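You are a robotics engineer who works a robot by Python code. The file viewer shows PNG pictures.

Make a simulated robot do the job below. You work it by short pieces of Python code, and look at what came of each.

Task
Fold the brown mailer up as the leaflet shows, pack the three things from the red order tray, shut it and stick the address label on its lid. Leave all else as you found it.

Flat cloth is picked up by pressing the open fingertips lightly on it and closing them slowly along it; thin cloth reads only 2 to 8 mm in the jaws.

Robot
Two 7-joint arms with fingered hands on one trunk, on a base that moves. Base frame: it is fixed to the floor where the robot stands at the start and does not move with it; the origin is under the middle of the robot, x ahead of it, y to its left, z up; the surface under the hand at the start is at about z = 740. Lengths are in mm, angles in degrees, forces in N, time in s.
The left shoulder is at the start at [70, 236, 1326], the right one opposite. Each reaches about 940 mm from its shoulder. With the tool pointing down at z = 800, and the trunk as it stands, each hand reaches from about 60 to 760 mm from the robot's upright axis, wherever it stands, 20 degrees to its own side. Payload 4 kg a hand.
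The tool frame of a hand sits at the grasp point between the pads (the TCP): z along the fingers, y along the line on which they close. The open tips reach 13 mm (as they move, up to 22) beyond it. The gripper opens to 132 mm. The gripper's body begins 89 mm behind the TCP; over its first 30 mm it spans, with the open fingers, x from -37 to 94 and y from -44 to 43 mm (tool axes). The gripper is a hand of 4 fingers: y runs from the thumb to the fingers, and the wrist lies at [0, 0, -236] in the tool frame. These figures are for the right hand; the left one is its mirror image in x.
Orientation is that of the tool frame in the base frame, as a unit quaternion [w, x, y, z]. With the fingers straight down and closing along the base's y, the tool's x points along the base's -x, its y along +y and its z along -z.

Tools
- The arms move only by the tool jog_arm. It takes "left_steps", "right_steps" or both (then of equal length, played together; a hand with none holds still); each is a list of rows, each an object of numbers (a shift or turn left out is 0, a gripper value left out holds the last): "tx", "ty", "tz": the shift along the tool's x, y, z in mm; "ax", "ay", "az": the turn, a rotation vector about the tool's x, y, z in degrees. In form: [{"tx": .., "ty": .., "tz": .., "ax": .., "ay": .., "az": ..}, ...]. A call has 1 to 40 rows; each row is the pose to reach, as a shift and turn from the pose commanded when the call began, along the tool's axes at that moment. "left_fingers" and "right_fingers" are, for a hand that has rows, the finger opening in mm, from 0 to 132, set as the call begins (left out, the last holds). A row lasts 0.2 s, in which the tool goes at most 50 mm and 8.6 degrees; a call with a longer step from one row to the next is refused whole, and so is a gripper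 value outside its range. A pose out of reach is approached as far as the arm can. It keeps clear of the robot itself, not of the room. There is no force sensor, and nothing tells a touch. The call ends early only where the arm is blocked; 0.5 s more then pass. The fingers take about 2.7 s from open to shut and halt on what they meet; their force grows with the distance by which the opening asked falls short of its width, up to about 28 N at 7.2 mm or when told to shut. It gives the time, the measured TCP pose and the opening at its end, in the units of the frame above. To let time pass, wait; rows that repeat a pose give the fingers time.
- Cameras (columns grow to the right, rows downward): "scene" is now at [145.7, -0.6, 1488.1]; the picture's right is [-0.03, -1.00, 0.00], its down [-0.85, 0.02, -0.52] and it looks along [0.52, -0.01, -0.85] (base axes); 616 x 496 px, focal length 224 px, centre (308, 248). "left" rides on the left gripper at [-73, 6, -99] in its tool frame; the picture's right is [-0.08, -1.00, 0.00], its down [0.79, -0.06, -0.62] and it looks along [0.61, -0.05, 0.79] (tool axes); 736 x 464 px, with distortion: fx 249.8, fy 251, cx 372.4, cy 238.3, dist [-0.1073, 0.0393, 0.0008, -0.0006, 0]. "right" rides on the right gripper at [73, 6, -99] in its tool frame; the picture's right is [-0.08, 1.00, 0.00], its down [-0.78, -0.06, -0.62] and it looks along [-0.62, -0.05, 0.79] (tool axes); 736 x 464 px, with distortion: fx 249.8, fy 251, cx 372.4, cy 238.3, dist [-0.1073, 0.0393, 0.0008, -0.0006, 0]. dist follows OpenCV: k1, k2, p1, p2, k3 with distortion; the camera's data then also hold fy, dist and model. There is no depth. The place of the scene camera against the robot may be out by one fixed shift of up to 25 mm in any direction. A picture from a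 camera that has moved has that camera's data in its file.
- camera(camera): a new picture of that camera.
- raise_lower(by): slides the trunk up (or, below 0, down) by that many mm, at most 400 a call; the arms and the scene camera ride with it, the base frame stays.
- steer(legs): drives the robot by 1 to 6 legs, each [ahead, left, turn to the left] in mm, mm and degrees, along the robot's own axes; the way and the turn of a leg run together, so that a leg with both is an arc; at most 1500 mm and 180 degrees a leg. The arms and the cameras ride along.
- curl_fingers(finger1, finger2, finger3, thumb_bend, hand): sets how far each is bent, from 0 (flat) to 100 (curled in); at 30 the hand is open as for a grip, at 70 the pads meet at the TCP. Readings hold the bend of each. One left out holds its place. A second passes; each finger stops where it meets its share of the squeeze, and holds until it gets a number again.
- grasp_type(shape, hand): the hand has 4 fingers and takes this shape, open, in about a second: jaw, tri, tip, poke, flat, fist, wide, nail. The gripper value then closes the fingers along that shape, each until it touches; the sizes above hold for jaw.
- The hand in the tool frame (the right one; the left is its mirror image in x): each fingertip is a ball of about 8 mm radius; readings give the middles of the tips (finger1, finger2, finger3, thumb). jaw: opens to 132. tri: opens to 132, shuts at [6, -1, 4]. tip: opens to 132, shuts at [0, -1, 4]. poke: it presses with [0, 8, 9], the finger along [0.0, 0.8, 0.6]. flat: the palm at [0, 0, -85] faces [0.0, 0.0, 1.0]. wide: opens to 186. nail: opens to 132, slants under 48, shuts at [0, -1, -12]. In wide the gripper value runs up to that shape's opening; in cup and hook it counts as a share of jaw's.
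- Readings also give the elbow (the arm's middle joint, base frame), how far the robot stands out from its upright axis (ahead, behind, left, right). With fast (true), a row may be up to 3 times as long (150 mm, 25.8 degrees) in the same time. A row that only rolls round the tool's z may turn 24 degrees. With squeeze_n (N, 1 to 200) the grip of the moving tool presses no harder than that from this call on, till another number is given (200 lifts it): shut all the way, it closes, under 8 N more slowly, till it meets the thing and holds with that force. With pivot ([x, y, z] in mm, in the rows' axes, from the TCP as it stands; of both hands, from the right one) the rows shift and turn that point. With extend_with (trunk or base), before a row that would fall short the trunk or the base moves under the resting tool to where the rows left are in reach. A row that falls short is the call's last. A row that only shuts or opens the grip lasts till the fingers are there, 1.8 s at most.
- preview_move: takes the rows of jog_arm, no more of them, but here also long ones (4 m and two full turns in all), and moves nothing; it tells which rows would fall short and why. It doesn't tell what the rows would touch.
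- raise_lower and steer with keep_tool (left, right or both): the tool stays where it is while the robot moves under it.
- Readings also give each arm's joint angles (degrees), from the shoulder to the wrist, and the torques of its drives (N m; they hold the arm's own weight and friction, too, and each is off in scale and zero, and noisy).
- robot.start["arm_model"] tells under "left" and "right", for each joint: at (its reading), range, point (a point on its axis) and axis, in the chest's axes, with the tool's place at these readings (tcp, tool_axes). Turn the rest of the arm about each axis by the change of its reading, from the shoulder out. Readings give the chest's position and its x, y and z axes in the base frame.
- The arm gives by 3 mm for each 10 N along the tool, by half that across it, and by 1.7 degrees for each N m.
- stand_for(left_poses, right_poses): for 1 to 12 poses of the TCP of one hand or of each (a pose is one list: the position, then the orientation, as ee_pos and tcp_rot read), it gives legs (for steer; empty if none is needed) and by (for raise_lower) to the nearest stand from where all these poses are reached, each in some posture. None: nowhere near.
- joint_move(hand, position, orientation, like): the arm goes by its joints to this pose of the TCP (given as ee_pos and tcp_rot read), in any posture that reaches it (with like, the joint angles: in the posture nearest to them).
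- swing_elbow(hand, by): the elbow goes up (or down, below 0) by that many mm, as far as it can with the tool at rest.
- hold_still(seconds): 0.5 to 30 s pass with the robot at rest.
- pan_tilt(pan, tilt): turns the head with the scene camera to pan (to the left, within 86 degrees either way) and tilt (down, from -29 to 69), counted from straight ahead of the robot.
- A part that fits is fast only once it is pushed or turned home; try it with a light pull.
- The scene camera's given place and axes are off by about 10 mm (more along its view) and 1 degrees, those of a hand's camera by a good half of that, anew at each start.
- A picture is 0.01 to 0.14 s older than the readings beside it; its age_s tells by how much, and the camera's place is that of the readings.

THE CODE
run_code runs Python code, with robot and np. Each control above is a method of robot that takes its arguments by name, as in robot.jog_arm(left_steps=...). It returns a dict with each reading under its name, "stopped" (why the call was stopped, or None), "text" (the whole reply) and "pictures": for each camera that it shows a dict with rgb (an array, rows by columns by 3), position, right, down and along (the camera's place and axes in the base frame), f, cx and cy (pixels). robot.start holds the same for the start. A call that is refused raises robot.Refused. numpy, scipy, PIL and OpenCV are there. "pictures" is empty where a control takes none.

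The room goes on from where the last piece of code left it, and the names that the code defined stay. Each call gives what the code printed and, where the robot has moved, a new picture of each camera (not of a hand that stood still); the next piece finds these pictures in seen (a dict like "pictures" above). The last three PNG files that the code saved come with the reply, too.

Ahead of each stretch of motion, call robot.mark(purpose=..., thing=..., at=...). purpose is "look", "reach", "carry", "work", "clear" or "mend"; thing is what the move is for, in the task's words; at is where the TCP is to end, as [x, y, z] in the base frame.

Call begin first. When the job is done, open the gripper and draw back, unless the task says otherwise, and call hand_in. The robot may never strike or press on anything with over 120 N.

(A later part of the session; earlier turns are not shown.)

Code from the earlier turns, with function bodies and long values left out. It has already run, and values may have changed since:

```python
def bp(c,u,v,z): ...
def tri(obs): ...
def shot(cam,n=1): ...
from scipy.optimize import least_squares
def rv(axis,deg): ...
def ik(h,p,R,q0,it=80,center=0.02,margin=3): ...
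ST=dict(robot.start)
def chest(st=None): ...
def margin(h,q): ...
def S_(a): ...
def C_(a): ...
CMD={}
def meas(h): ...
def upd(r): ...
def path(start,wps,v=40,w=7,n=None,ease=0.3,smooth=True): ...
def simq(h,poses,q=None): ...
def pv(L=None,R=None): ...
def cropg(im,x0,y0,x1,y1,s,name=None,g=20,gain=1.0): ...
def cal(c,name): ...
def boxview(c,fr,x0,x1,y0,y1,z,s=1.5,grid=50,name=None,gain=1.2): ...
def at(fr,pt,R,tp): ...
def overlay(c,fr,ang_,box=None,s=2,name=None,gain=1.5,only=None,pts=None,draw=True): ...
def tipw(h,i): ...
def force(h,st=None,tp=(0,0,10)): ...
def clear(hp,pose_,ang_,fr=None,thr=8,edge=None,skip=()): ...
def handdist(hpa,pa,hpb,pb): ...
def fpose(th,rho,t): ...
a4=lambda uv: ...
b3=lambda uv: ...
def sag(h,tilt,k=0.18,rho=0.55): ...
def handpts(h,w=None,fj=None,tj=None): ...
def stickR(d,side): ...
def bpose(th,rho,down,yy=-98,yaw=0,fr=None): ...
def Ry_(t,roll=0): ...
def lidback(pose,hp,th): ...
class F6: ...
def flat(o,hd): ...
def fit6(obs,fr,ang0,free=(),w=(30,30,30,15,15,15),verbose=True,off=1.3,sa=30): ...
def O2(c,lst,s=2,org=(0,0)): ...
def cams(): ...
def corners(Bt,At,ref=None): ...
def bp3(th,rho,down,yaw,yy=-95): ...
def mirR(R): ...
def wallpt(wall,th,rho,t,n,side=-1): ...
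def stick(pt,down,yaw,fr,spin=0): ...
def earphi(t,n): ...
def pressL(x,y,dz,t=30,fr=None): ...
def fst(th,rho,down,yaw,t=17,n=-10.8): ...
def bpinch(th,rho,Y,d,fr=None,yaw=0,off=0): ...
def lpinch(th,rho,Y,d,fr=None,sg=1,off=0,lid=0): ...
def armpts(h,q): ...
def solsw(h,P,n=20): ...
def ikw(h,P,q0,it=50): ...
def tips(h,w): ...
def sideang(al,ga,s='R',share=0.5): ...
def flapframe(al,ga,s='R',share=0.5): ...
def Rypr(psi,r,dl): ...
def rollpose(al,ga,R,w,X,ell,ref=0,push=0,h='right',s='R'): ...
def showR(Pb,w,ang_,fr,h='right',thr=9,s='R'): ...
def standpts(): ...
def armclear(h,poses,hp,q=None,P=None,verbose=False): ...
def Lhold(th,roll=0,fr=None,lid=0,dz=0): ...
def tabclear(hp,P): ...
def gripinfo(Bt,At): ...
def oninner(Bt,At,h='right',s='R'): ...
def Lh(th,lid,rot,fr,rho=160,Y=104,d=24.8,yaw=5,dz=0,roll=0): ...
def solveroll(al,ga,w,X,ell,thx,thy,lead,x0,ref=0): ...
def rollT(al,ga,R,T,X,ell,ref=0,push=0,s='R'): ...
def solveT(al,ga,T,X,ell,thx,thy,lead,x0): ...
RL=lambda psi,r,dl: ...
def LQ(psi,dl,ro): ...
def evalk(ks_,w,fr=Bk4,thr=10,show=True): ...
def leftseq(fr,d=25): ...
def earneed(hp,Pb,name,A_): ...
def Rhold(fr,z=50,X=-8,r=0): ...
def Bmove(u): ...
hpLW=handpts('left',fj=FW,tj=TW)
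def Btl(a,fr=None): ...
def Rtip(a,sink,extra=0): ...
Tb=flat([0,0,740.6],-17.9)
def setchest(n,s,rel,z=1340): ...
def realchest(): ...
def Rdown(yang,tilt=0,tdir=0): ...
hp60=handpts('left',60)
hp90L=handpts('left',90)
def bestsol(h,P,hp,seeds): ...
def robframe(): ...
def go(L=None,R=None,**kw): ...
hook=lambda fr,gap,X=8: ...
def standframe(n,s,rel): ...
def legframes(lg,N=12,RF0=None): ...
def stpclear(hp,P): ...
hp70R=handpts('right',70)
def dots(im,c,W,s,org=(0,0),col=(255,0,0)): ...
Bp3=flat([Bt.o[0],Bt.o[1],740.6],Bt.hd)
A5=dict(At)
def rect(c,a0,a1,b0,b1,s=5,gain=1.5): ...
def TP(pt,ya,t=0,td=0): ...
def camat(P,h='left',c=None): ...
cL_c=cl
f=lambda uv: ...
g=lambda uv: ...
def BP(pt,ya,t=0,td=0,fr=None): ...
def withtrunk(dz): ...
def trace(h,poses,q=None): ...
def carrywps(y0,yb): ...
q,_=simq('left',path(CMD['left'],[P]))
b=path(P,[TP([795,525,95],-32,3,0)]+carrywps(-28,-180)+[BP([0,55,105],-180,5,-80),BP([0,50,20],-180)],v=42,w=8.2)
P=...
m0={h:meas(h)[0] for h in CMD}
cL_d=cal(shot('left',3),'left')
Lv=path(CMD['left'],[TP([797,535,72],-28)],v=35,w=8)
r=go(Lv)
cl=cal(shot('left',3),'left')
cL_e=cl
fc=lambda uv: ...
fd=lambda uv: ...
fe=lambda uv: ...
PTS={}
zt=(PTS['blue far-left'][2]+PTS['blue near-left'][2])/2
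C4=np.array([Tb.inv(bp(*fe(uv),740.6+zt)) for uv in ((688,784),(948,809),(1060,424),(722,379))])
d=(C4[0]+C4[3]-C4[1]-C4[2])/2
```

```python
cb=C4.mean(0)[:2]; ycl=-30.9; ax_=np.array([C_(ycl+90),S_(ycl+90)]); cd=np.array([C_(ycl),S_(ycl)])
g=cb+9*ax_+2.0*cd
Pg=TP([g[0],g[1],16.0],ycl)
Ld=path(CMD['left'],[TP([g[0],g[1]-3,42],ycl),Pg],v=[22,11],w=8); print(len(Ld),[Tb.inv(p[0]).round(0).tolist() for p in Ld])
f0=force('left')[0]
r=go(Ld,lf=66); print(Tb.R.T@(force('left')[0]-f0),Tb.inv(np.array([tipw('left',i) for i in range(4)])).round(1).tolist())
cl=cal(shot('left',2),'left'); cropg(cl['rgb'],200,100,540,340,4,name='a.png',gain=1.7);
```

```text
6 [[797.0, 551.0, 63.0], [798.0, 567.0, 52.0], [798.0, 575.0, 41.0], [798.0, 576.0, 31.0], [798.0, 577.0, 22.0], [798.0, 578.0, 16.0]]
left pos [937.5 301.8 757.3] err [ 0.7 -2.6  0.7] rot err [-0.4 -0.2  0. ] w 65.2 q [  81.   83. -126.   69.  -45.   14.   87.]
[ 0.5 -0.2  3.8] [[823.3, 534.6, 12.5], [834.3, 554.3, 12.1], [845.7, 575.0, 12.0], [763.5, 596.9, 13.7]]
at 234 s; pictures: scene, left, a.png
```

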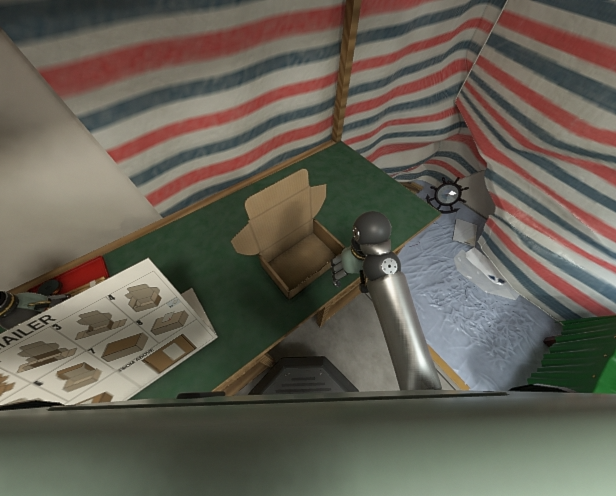

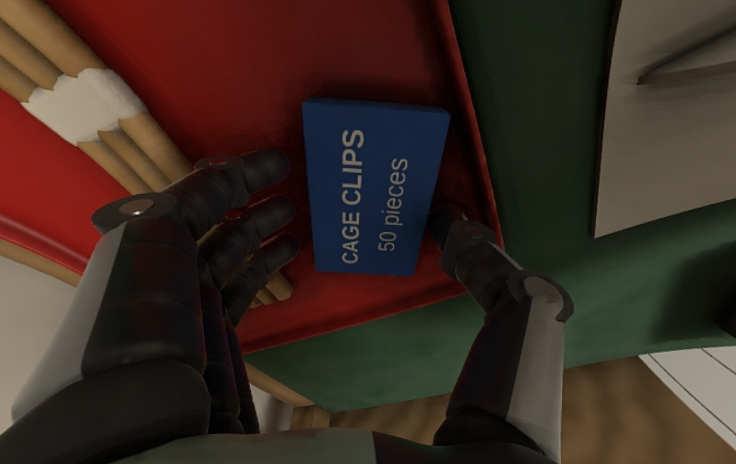

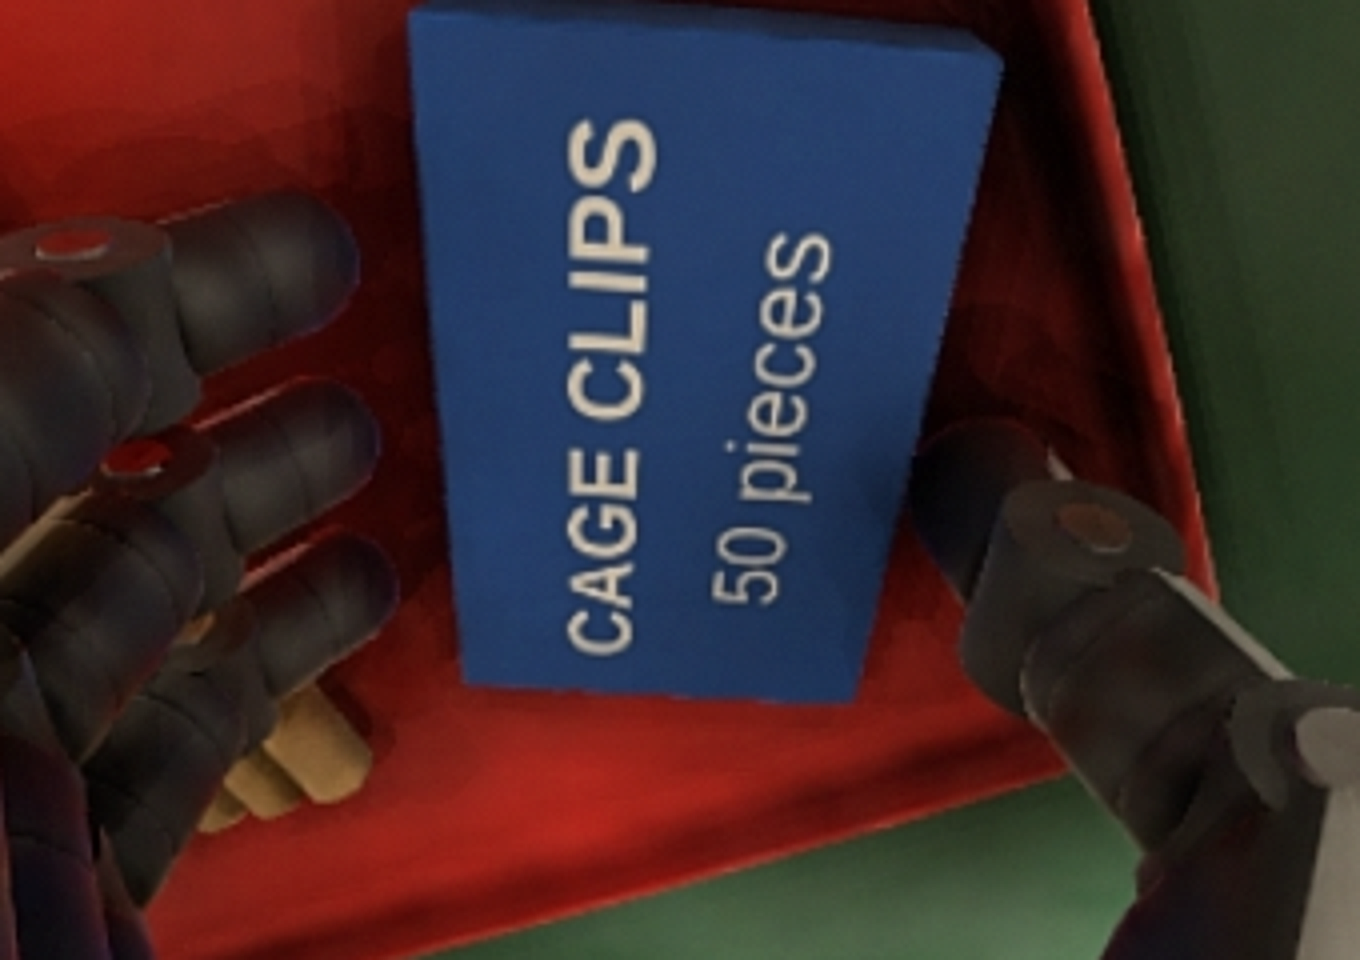

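```python
def withitem(w,pts):
    n_,Q=handpts('left',w); return n_+['item']*len(pts),np.vstack([Q,pts])
def carrywps(y0,yb):
    f=lambda u:y0+(yb-y0)*u
    return [TP([812,300,190],f(0.30),13,-20),TP([735,135,250],f(0.54),24,-55),TP([590,90,232],f(0.72),24,-75),BP([-8,115,170],f(0.88),16,-85)]
def checkpath(b,hp,q=None,thr=25,ang_=None):
    tr=trace('left',b,q); print(len(b),'min margin',min(t[1] for t in tr),'max err',max(t[2] for t in tr),'end',tr[-1][0],'leaflet',min(stpclear(hp,P_) for P_ in b),armclear('left',b,hp,q)[0])
    for P_ in b:
        s=clear(hp,P_,ang_ or A5,Bp3,thr=thr,skip=('base','earFL','earBL','earFR','earBR','sideL','sideR')).split('table')[0]
        if s: print('  ',Bp3.inv(P_[0]).round(0),s)
hpB=withitem(55,[(x,y,6,7) for x in (-45,-20,0,27) for y in (-21,21)])
Lc=path(Pg,[TP([g[0],g[1]-3,50],ycl),TP([803,525,105],ycl-5,3,0)]+carrywps(ycl,-180)+[BP([-2,45,105],-180,3,-80),BP([-2,38,45],-180)],v=[18,36,44,44,44,44,36,28],w=8.2)
checkpath(Lc,hpB); print(pv(Lc))
```

```text
30 min margin 7 max err 0 end [81, 10, -112, 84, -66, -7, 22] leaflet 46 (46, 'cam', 13)
   [ -3.  52. 119.] lid:th.2 24+
   [ -2.  44. 100.] lid:th.2 22+, spineL:item 19-, innerL:item 19-
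   [-2. 41. 81.] lid:th.2 20+, spineL:item 19+, innerL:item 19-
   [-2. 39. 63.] front:f1.1 23+, back:th.1 24+, lid:th.2 17+, innerL:item 20-
   [-2. 38. 45.] front:f1.1 20+, back:th.2 18+, lid:th.2 15+, innerL:item 21-
every row is in reach
at 234 s; pictures: scene
```

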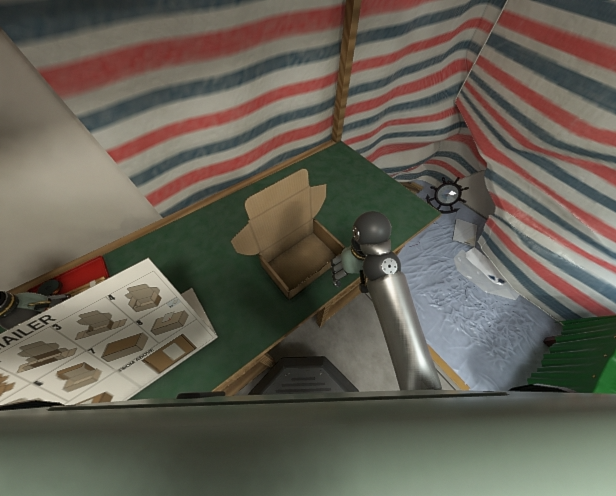

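```python
r=go([CMD['left']],lf=0,squeeze_n=16); print(ST['left_fingertips'])
assert 48<ST['left_gripper_width']<60
Lc=path(Pg,[TP([g[0],g[1]-3,50],ycl),TP([803,525,105],ycl-5,3,0)]+carrywps(ycl,-180)+[BP([-2,42,105],-180,2,-80)],v=[16,34,44,44,44,44,34],w=8.2)
robot.mark(purpose='carry',thing='blue box of clips',at=[float(x) for x in Bp3.p([-2,38,15])])
r=go(Lc); print(ST['left_fingertips'])
cl=cal(shot('left',2),'left'); overlay(cl,Bp3,A5,name='a.png',gain=1.7);
```

```text
left pos [937.5 301.4 757.4] err [ 0.7 -3.   0.8] rot err [-0.5 -0.3  0. ] w 52.0 q [  81.   83. -126.   69.  -45.   14.   87.]
[[-22.7, 34.0, 4.6], [0.2, 33.4, 5.3], [23.1, 34.7, 5.3], [0.2, -37.9, 4.3]]
left pos [ 488.9 -229.7  845.7] err [ 1.  -2.5  0.1] rot err [-0.2  0.2 -0.2] w 50.1 q [  88.   14. -110.   95.  -68.   -5.   28.]
[[-23.3, 32.8, 5.2], [0.1, 33.6, 5.2], [23.1, 33.8, 4.8], [0.0, -34.6, 2.9]]
at 242 s; pictures: scene, left, a.png
```

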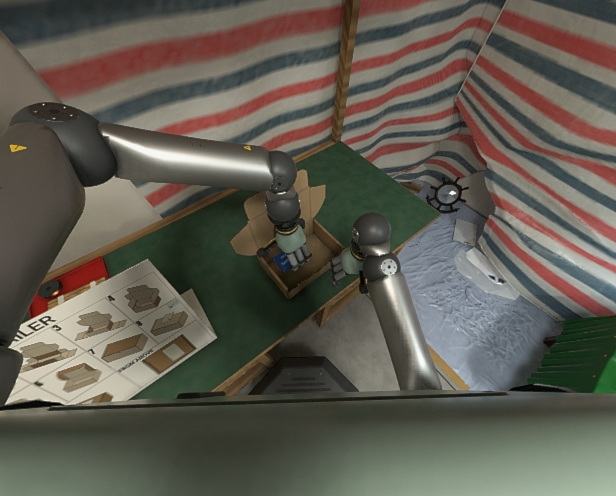

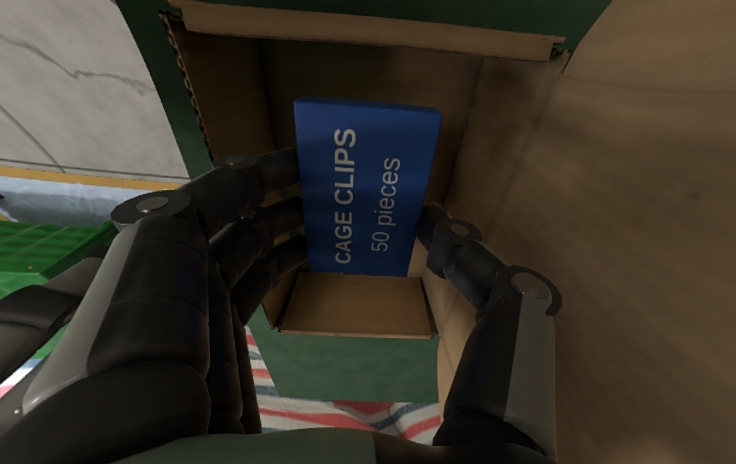

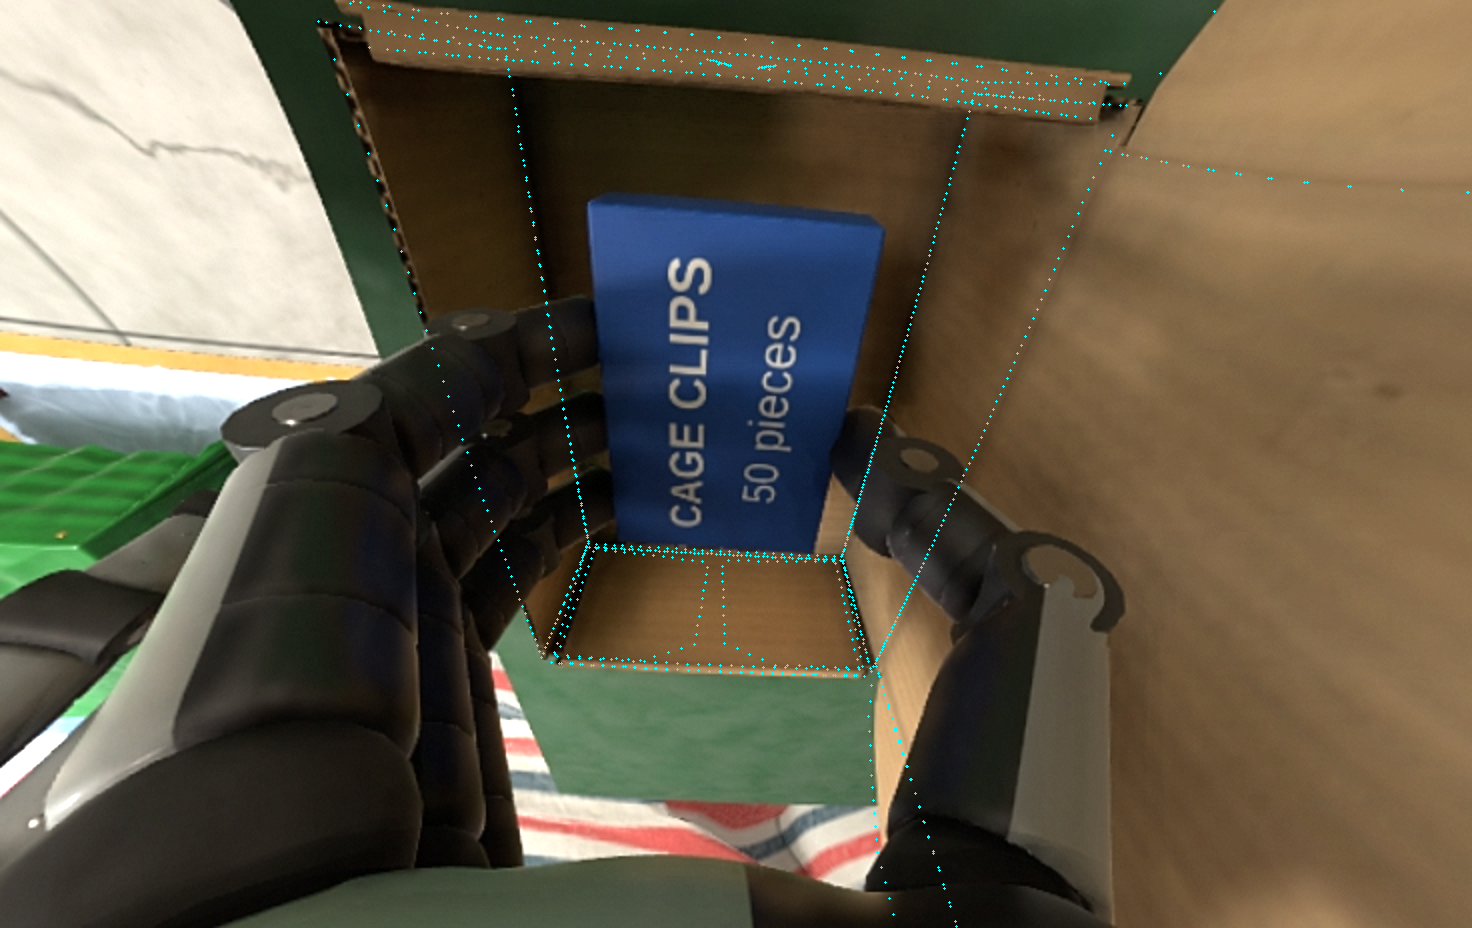

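```python
Pp=BP([0,-60,15.0],-180)
Ld=path(CMD['left'],[BP([0,-40,75],-180),BP([0,-60,32],-180),Pp],v=[36,26,9],w=8)
checkpath(Ld,hpB,thr=16); print(handdist(hpB,Pp,hp70R,meas('right')))
robot.mark(purpose='carry',thing='blue box of clips',at=[float(x) for x in Pp[0]])
f0=force('left')[0]; r=go(Ld); print(Bp3.R.T@(force('left')[0]-f0),Bp3.inv(np.array([tipw('left',i) for i in range(4)])).round(1).tolist())
cl=cal(shot('left',2),'left'); overlay(cl,Bp3,A5,name='a.png',gain=1.9);
```

```text
8 min margin 15 max err 0 end [72, -8, -105, 46, -69, -5, 3] leaflet 238 (184, 'upper', 7)
   [  0. -50.  60.] lid:th.2 15+
   [  0. -59.  37.] back:th.2 13+, lid:th.2 13+
   [  0. -60.  25.] back:th.2 12+, lid:th.2 13+, 
   [  0. -60.  18.] back:th.2 11+, lid:th.2 15+, 
   [  0. -60.  15.] back:th.2 11+, 
f1.2/f3.0tip 54
left pos [ 462.1 -327.5  757.2] err [ 0.7 -1.8  1.6] rot err [-0.1 -0.2 -0.3] w 50.1 q [  77.   -9. -117.   51.  -63.    4.   12.]
[-0.6  1.   6.1] [[-30.7, -38.6, 11.4], [-32.4, -61.4, 11.3], [-32.7, -84.4, 11.7], [35.8, -61.7, 13.9]]
at 244 s; pictures: scene, left, a.png
```

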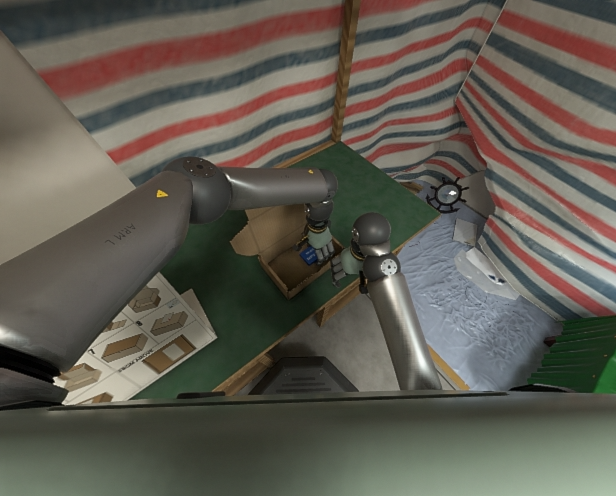

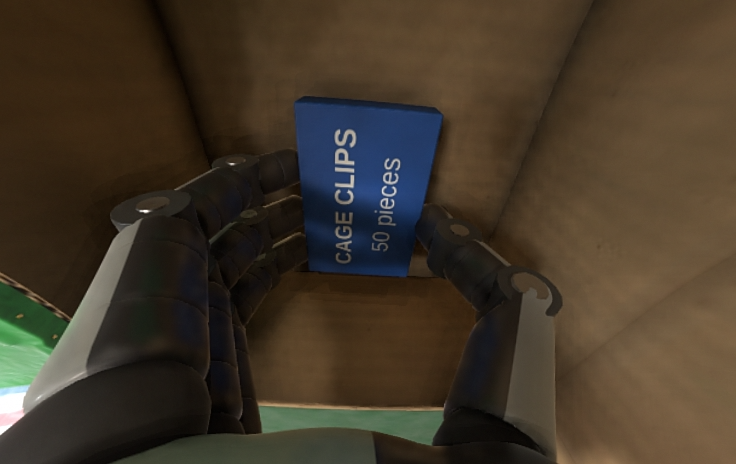

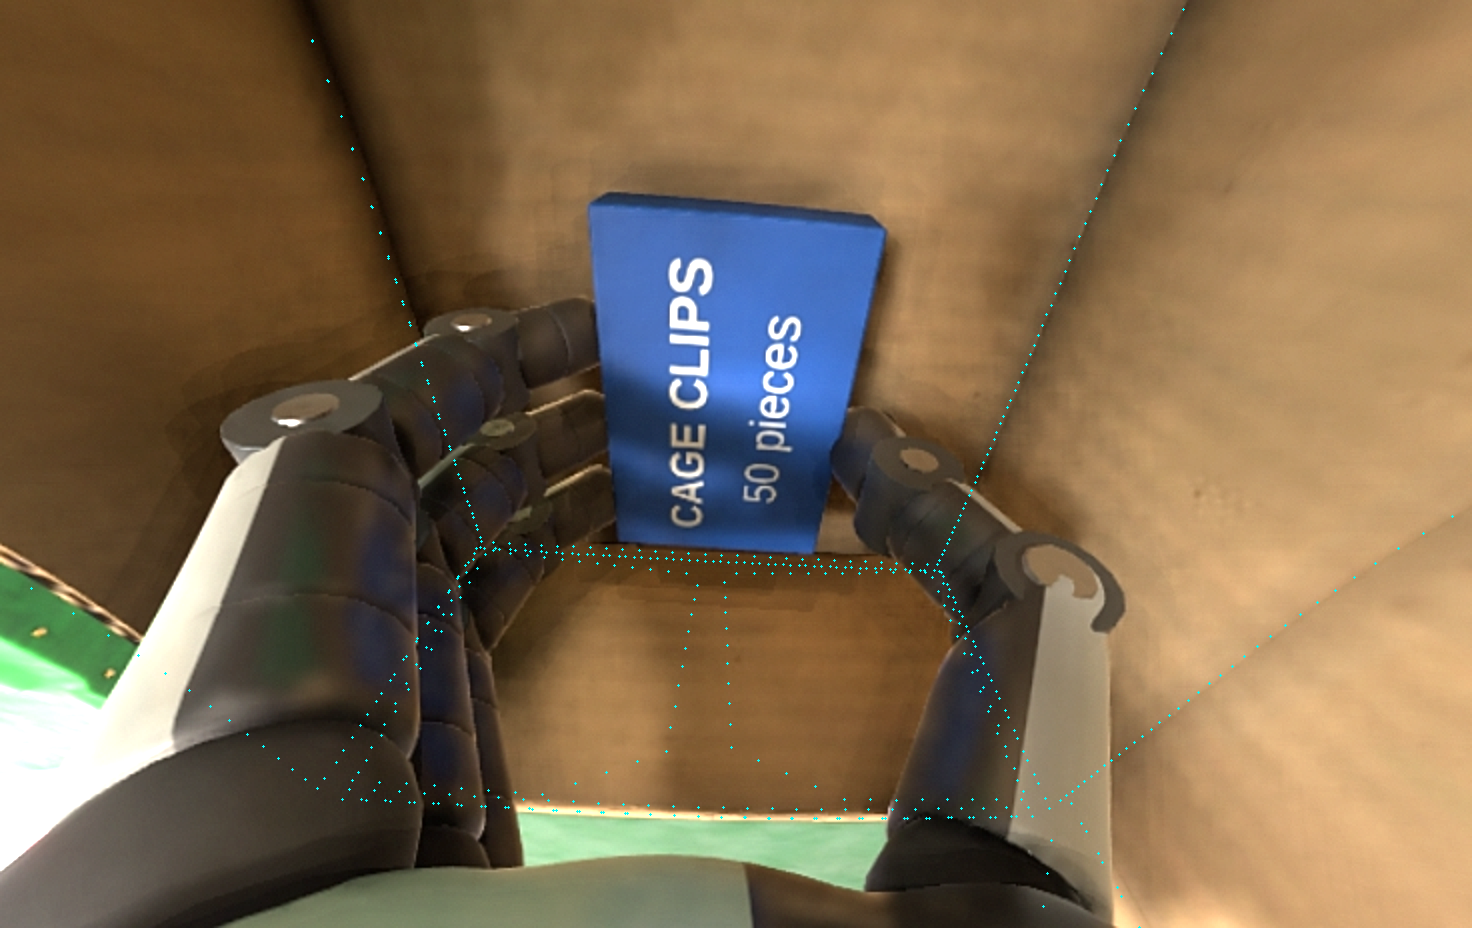

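```python
sp=np.array([949.4,597.7])
def spoolpose(ya,t,z=13.0,off=0): 
    R=Rdown(ya,t,ya+90); return at(Tb,[sp[0]+off*C_(ya),sp[1]+off*S_(ya),z],R,np.array([0,-1,4.3]))
for ya,t in ((-90,20),(-90,25),(-80,20),(-80,25),(-72,22)):
    P=spoolpose(ya,t); q,e,a=ikw('left',P,[58,61,-97,33,-47,22,15]); print(ya,t,q.round(0),round(e),armclear('left',[P],hp60,q)[0])
Ppre=at(Tb,[925,588,80],Rdown(-80,24,10),np.array([0,-1,4.3]))
wps=[BP([0,-58,45],-180),BP([-3,-25,115],-178,5,-80)]+carrywps(-80,-180)[::-1]+[Ppre]
Lb=path(CMD['left'],wps,v=[20,36,44,44,44,44,38],w=8.2); checkpath(Lb,handpts('left',68),thr=16); print(pv(Lb))
```

```text
-90 20 [ 45.  70. -80.  37. -37.  13.  12.] 0 (77, 'fore', 0)
-90 25 [ 39.  74. -78.  47. -28.   8.  17.] 0 (67, 'fore', 0)
-80 20 [ 46.  69. -79.  39. -39.   7.  21.] 0 (79, 'fore', 0)
-80 25 [ 40.  74. -77.  49. -31.   2.  26.] 0 (69, 'fore', 0)
-72 22 [ 44.  71. -77.  43. -39.   1.  30.] 0 (78, 'fore', 0)
32 min margin 7 max err 0 end [44, 86, -76, 68, -38, -3, 31] leaflet 36 (36, 'cam', 15)
   [  0. -60.  25.] back:th.2 9+, lid:th.2 10+, 
   [  0. -59.  39.] back:th.2 11+, lid:th.2 11+
   [ -0. -56.  57.] lid:th.2 13+
every row is in reach
at 244 s; pictures: scene
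```

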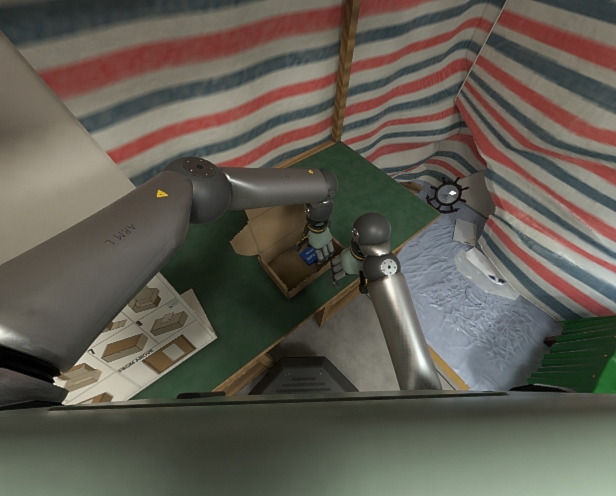

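```python
Ppre=at(Tb,[930,590,70],Rdown(-82,20,8),np.array([0,-1,4.3]))
wps=[BP([0,-58,45],-180),BP([-3,-25,115],-178,5,-80)]+carrywps(-82,-180)[::-1]+[Ppre]
Lb=path(CMD['left'],wps,v=[20,36,44,44,44,44,38],w=8.2)
robot.mark(purpose='clear',thing='blue box of clips',at=[float(x) for x in CMD['left'][0]])
r=go([CMD['left']],lf=66)
robot.mark(purpose='reach',thing='wire spool in the red order tray',at=[float(x) for x in Tb.p([949,598,16])])
r=go(Lb)
r=upd(robot.grasp_type(shape='tip',hand='left')); print(ST['left_fingertips'],ST['left_bend'])
cl=cal(shot('left',3),'left'); cL_f=cl; cropg(cl['rgb'],200,60,540,340,4,name='a.png',gain=1.7);
```

```text
left pos [ 462.1 -328.3  757.7] err [ 0.7 -2.6  2.1] rot err [-0.  -0.2 -0.2] w 69.6 q [  77.   -9. -116.   51.  -63.    4.   12.]
left pos [1066.3  274.9  815.2] err [1.6 0.  0.6] rot err [ 0.1 -0.1 -0.2] w 66.8 q [  78.   82. -116.   62.  -38.    5.   32.]
[[-22.5, 98.9, -9.0], [0.0, 72.8, 5.3], [22.5, 97.3, -8.0], [-0.2, -72.5, 5.1]] [4.0, 30.0, 8.0, 31.0]
at 254 s; pictures: scene, left, a.png
```

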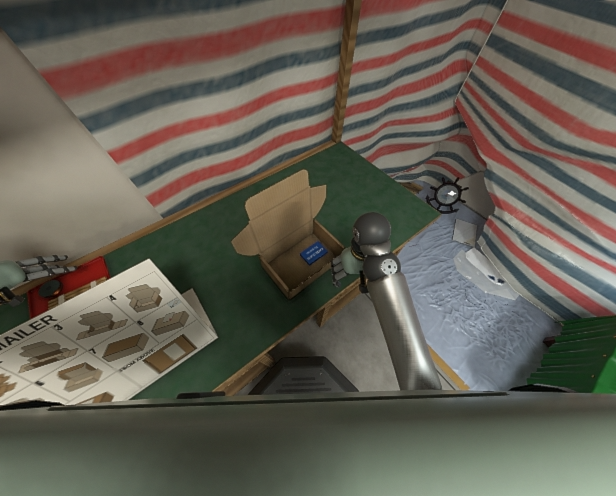

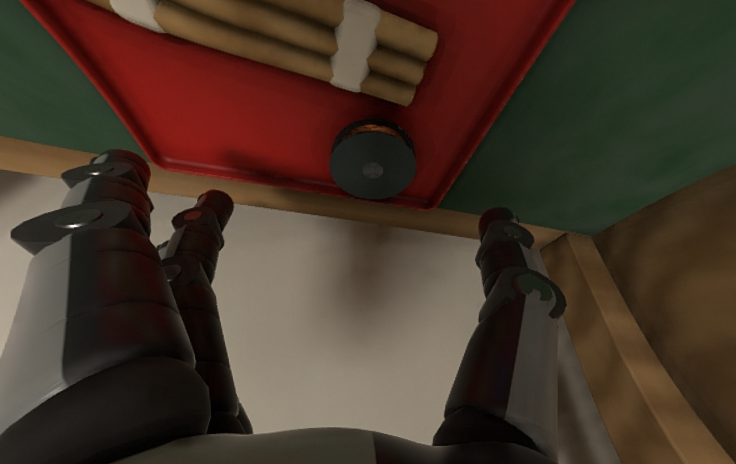

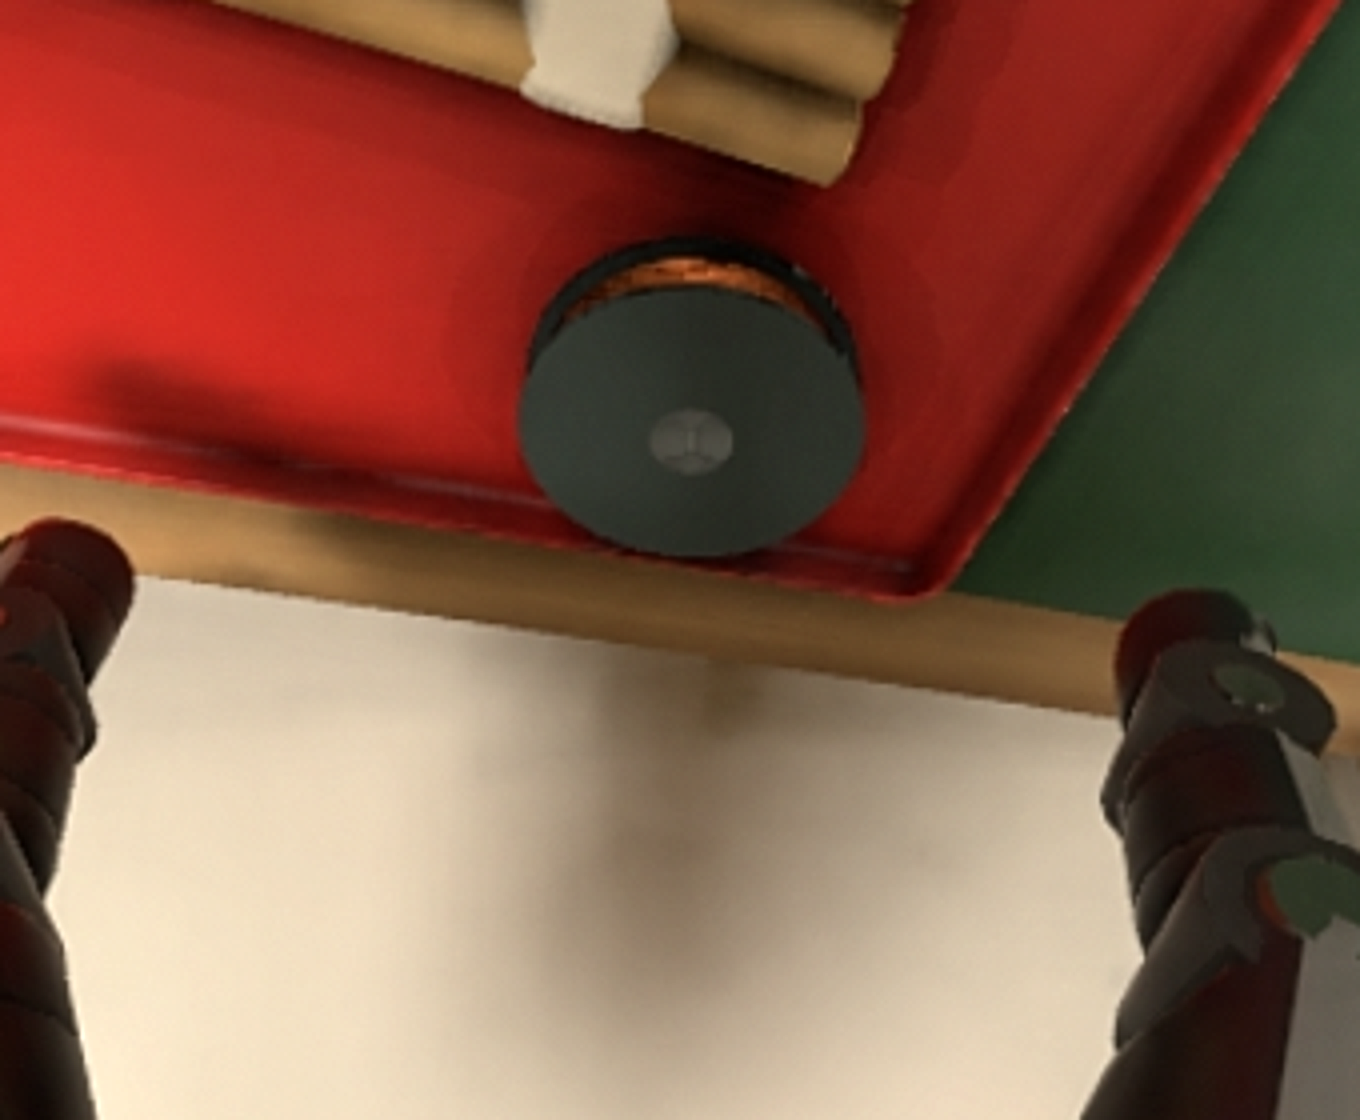

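```python
ff=lambda uv:(cL_f,200+uv[0]/4,60+uv[1]/4)
X,res=tri([fc((354,765)),fd((284,770)),fe((284,930)),ff((691,441))]); S_T=Tb.inv(X); print(S_T.round(1),res)
top=np.array([Tb.inv(bp(*ff(uv),X[2])) for uv in ((519,415),(865,420),(690,287),(692,557),(570,325),(815,328),(570,520),(812,520))])
def circ(P): 
    s=least_squares(lambda x:np.hypot(P[:,0]-x[0],P[:,1]-x[1])-x[2],[*P[:,:2].mean(0),28]); return s.x.round(1)
print('top',circ(top))
for z in (0,3,6):
    bot=np.array([Tb.inv(bp(*ff(uv),740.6+z)) for uv in ((695,236),(600,262),(790,260),(545,320),(845,320))]); print(z,circ(bot))
X2,res=tri([fc((310,876)),fd((254,851)),fe((335,1064)),ff((935,596))]); print('corner',Tb.inv(X2).round(1),res)
boxview(cL_f,Tb,860,1010,500,690,12,s=6,grid=10,name='b.png',gain=1.8);
```

```text
[948.5 596.7  17. ] [array([ 0.7, -0.6]), array([-0.3,  0.3]), array([ 0.1, -0.4]), array([0.3, 1.8])]
top [947.  596.1  29.3]
0 [948.3 597.   28.6]
3 [945.8 596.5  28. ]
6 [943.4 596.1  27.4]
corner [982.2 655.7  12.1] [array([ 0.8, -0.9]), array([-0.7, -0.1]), array([0.8, 1. ]), array([-0.5,  1.1])]
at 254 s; pictures: b.png
```

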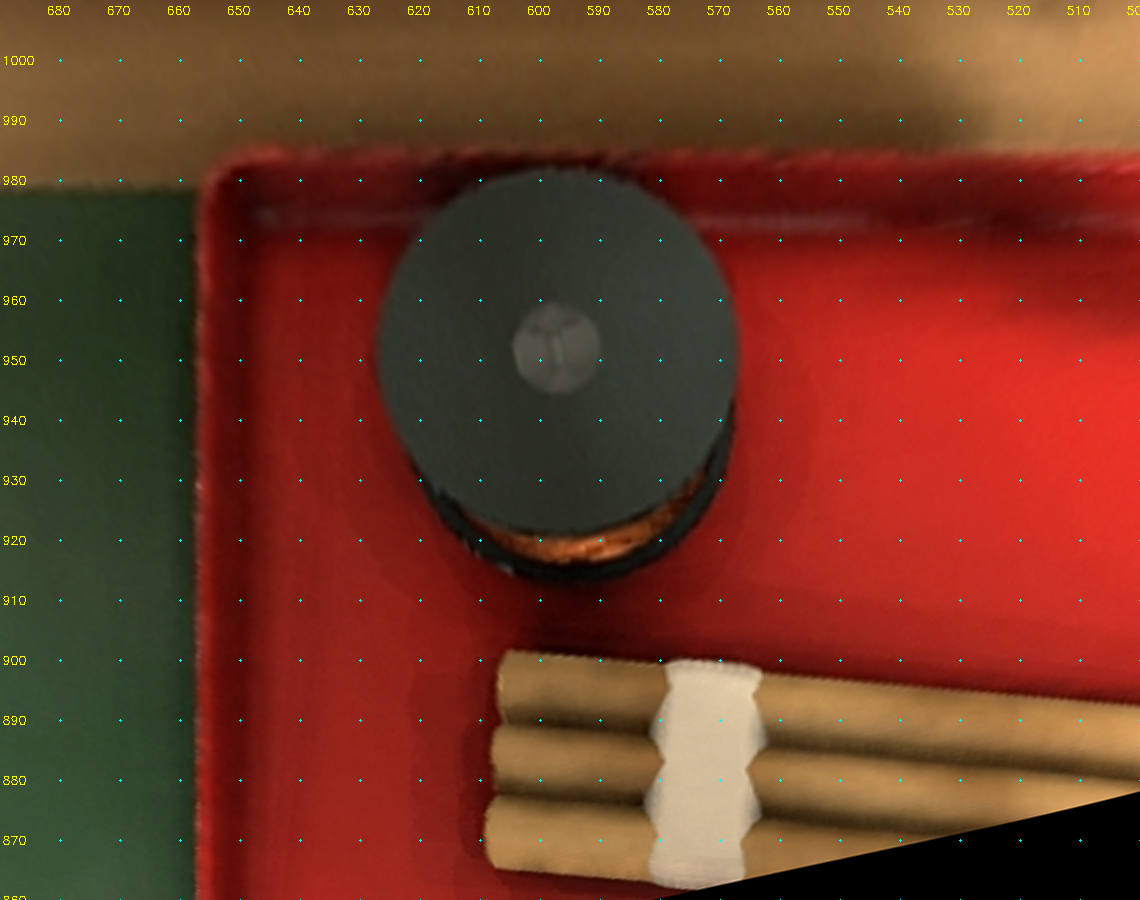

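```python
sp=np.array([947.3,596.7]); Pg=spoolpose(-82,20,12.2)
Ld=path(CMD['left'],[spoolpose(-82,20,36),Pg],v=[8,8],w=8,ease=0.1); print(len(Ld),[Tb.inv(p[0]).round(0).tolist() for p in Ld])
f0=force('left')[0]; r=go(Ld,lf=67); print(Tb.R.T@(force('left')[0]-f0),Tb.inv(np.array([tipw('left',i) for i in range(4)])).round(1).tolist())
cl=cal(shot('left',2),'left'); cropg(cl['rgb'],200,100,540,340,4,name='a.png',gain=1.9);
```

```text
9 [[933.0, 591.0, 69.0], [938.0, 592.0, 63.0], [941.0, 594.0, 57.0], [944.0, 595.0, 50.0], [946.0, 595.0, 44.0], [946.0, 596.0, 37.0], [946.0, 596.0, 30.0], [946.0, 596.0, 23.0], [946.0, 596.0, 16.0]]
left pos [1084.6  274.6  759.6] err [ 1.4 -1.3  2.8] rot err [ 0.1 -0.1 -0.1] w 64.0 q [  66.   72. -117.   47.  -27.   14.   37.]
[0.  0.1 0.7] [[935.9, 491.1, 20.2], [954.2, 557.2, 13.4], [979.0, 495.5, 39.6], [942.6, 637.7, 15.8]]
at 256 s; pictures: scene, left, a.png
```

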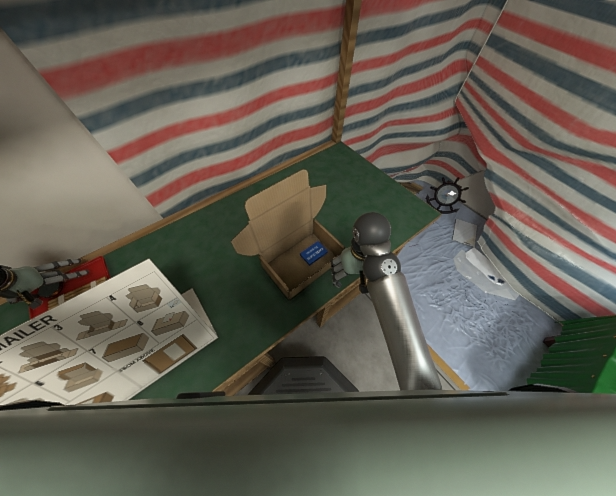

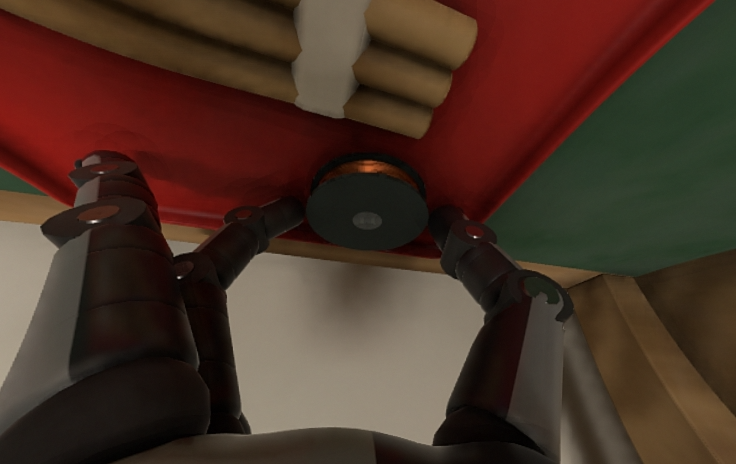

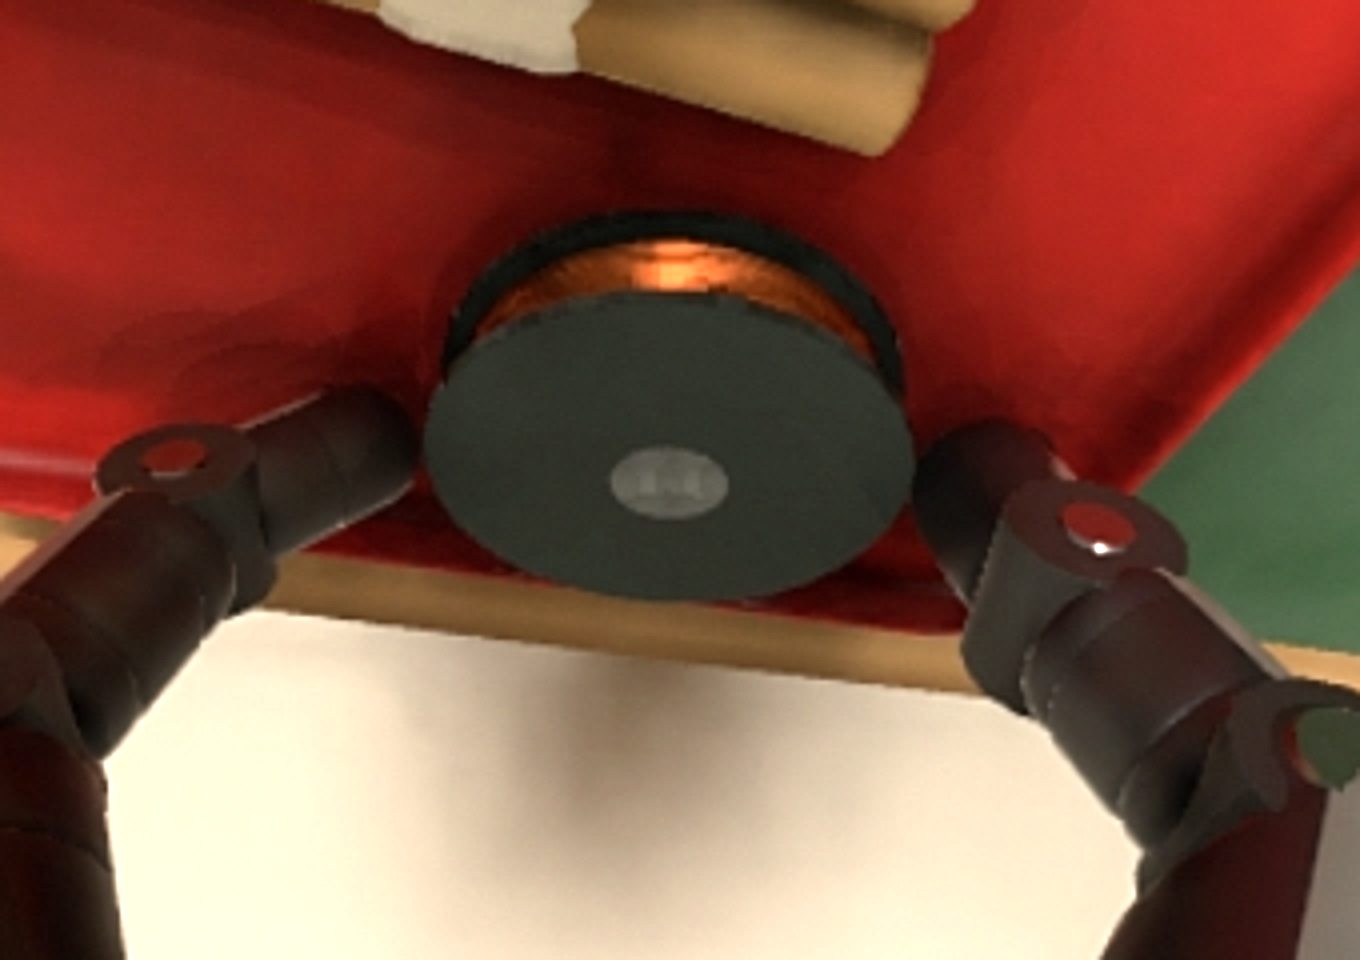

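```python
def tiphp(w,item=True):
    n_,Q=handpts('left',w); k=[i for i,x in enumerate(n_) if not x.startswith(('f1','f3'))]; nw,Qw=hpLW; k2=[i for i,x in enumerate(nw) if x.startswith(('f1','f3'))]
    it=[(22*C_(a),22*S_(a),4,7) for a in range(0,360,45)] if item else []
    return [n_[i] for i in k]+[nw[i] for i in k2]+['item']*len(it),np.vstack([Q[k],Qw[k2]]+([it] if it else []))
hpS=tiphp(58)
Pg2=spoolpose(-82,20,9.4)
def SB(x,y,z,t=14,ro=3,ya=-90): return at(Bp3,[x,y,z],rv((1,0,0),-ro)@Rdown(ya,t,0),np.array([0,-1,4.3]))
Lc=path(Pg2,[spoolpose(-82,20,45),TP([890,510,115],-84,18,0),TP([812,300,195],-86,15,-20),TP([735,148,262],-86,24,-50),TP([590,110,240],-88,24,-65),BP([-10,120,175],-90,16,-55),SB(0,42,110)],v=[14,34,44,44,44,44,34],w=8.2)
checkpath(Lc+path(Lc[-1],[SB(8,38,14)]),hpS,thr=20); print(pv(Lc),handdist(hpS,SB(8,38,14),hp70R,meas('right')),Bp3.ipose(SB(8,38,14))[1].round(2))
```

```text
34 min margin 3 max err 0 end [74, 7, -111, 84, -70, -27, 116] leaflet 30 (30, 'th.2', 20)
   [ 4. 38. 48.] spineL:th.1 6-, innerL:th.1 6-
   [ 7. 37. 18.] front:cam 6-, spineL:th.2 10+, innerL:th.2 4-, 
every row is in reach cam/f2.1 39 [[ 1.   0.   0.2]
 [ 0.  -1.  -0.1]
 [ 0.2  0.1 -1. ]]
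at 256 s; pictures: scene
```

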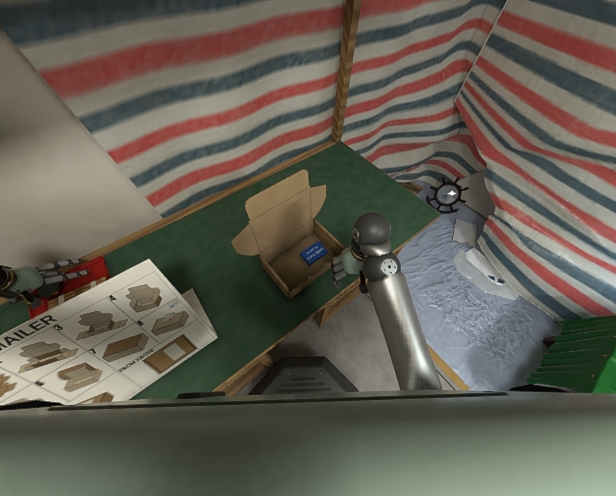

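```python
r=go([Pg2]); print(Tb.inv(np.array([tipw('left',i) for i in (1,3)])).round(1).tolist(),Tb.R.T@(force('left')[0]-f0))
r=go([Pg2],lf=0,squeeze_n=12); print(ST['left_fingertips'])
assert 45<ST['left_gripper_width']<62
Lc=path(Pg2,[spoolpose(-82,20,45),TP([890,510,115],-84,18,0),TP([812,300,195],-86,17,-20),TP([735,145,262],-86,25,-55),TP([590,102,240],-88,26,-70),BP([-10,115,175],-90,18,-65),SB(2,40,105,9)],v=[12,34,44,44,44,44,34],w=8.2)
checkpath(Lc,hpS,thr=20)
robot.mark(purpose='carry',thing='wire spool',at=[float(x) for x in Bp3.p([8,38,16])])
r=go(Lc); print(ST['left_fingertips'])
cl=cal(shot('left',2),'left'); overlay(cl,Bp3,A5,name='a.png',gain=1.8);
```

```text
left pos [1084.7  275.2  758. ] err [ 1.5 -0.7  4. ] rot err [-0.  -0.1 -0. ] w 67.9 q [  65.   72. -116.   46.  -27.   14.   38.]
[[955.2, 553.7, 12.9], [943.2, 638.8, 14.3]] [-0.6  1.   6.1]
left pos [1085.4  274.2  759. ] err [ 2.2 -1.7  5. ] rot err [-0.  -0.1 -0. ] w 63.1 q [  65.   72. -116.   46.  -27.   14.   38.]
[[-23.7, 100.7, -11.6], [-0.2, 40.0, 4.6], [22.6, 103.1, -12.3], [0.1, -40.6, 2.7]]
Traceback (most recent call last):
  File "code218", line 3, in <module>
    assert 45<ST['left_gripper_width']<62
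           ^^^^^^^^^^^^^^^^^^^^^^^^^^^^^^
AssertionError
at 258 s; pictures: scene
```

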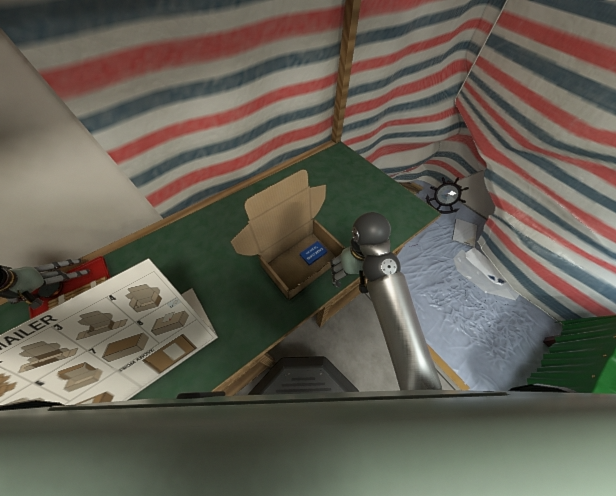

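```python
r=robot.preview_move(left_steps=[{'tx':0}]); W=np.array([v for k,v in r.items() if 'fingertips' in k][0]); print(Tb.inv(W).round(0).tolist(),np.linalg.norm(W[1]-W[3]))
cl=cal(shot('left',3),'left'); cropg(cl['rgb'],240,120,500,280,6,name='a.png',gain=2.2);
```

```text
[[936.0, 492.0, 17.0], [955.0, 555.0, 10.0], [979.0, 496.0, 34.0], [943.0, 636.0, 12.0]] 81.24038404635961
at 258 s; pictures: scene, a.png
```

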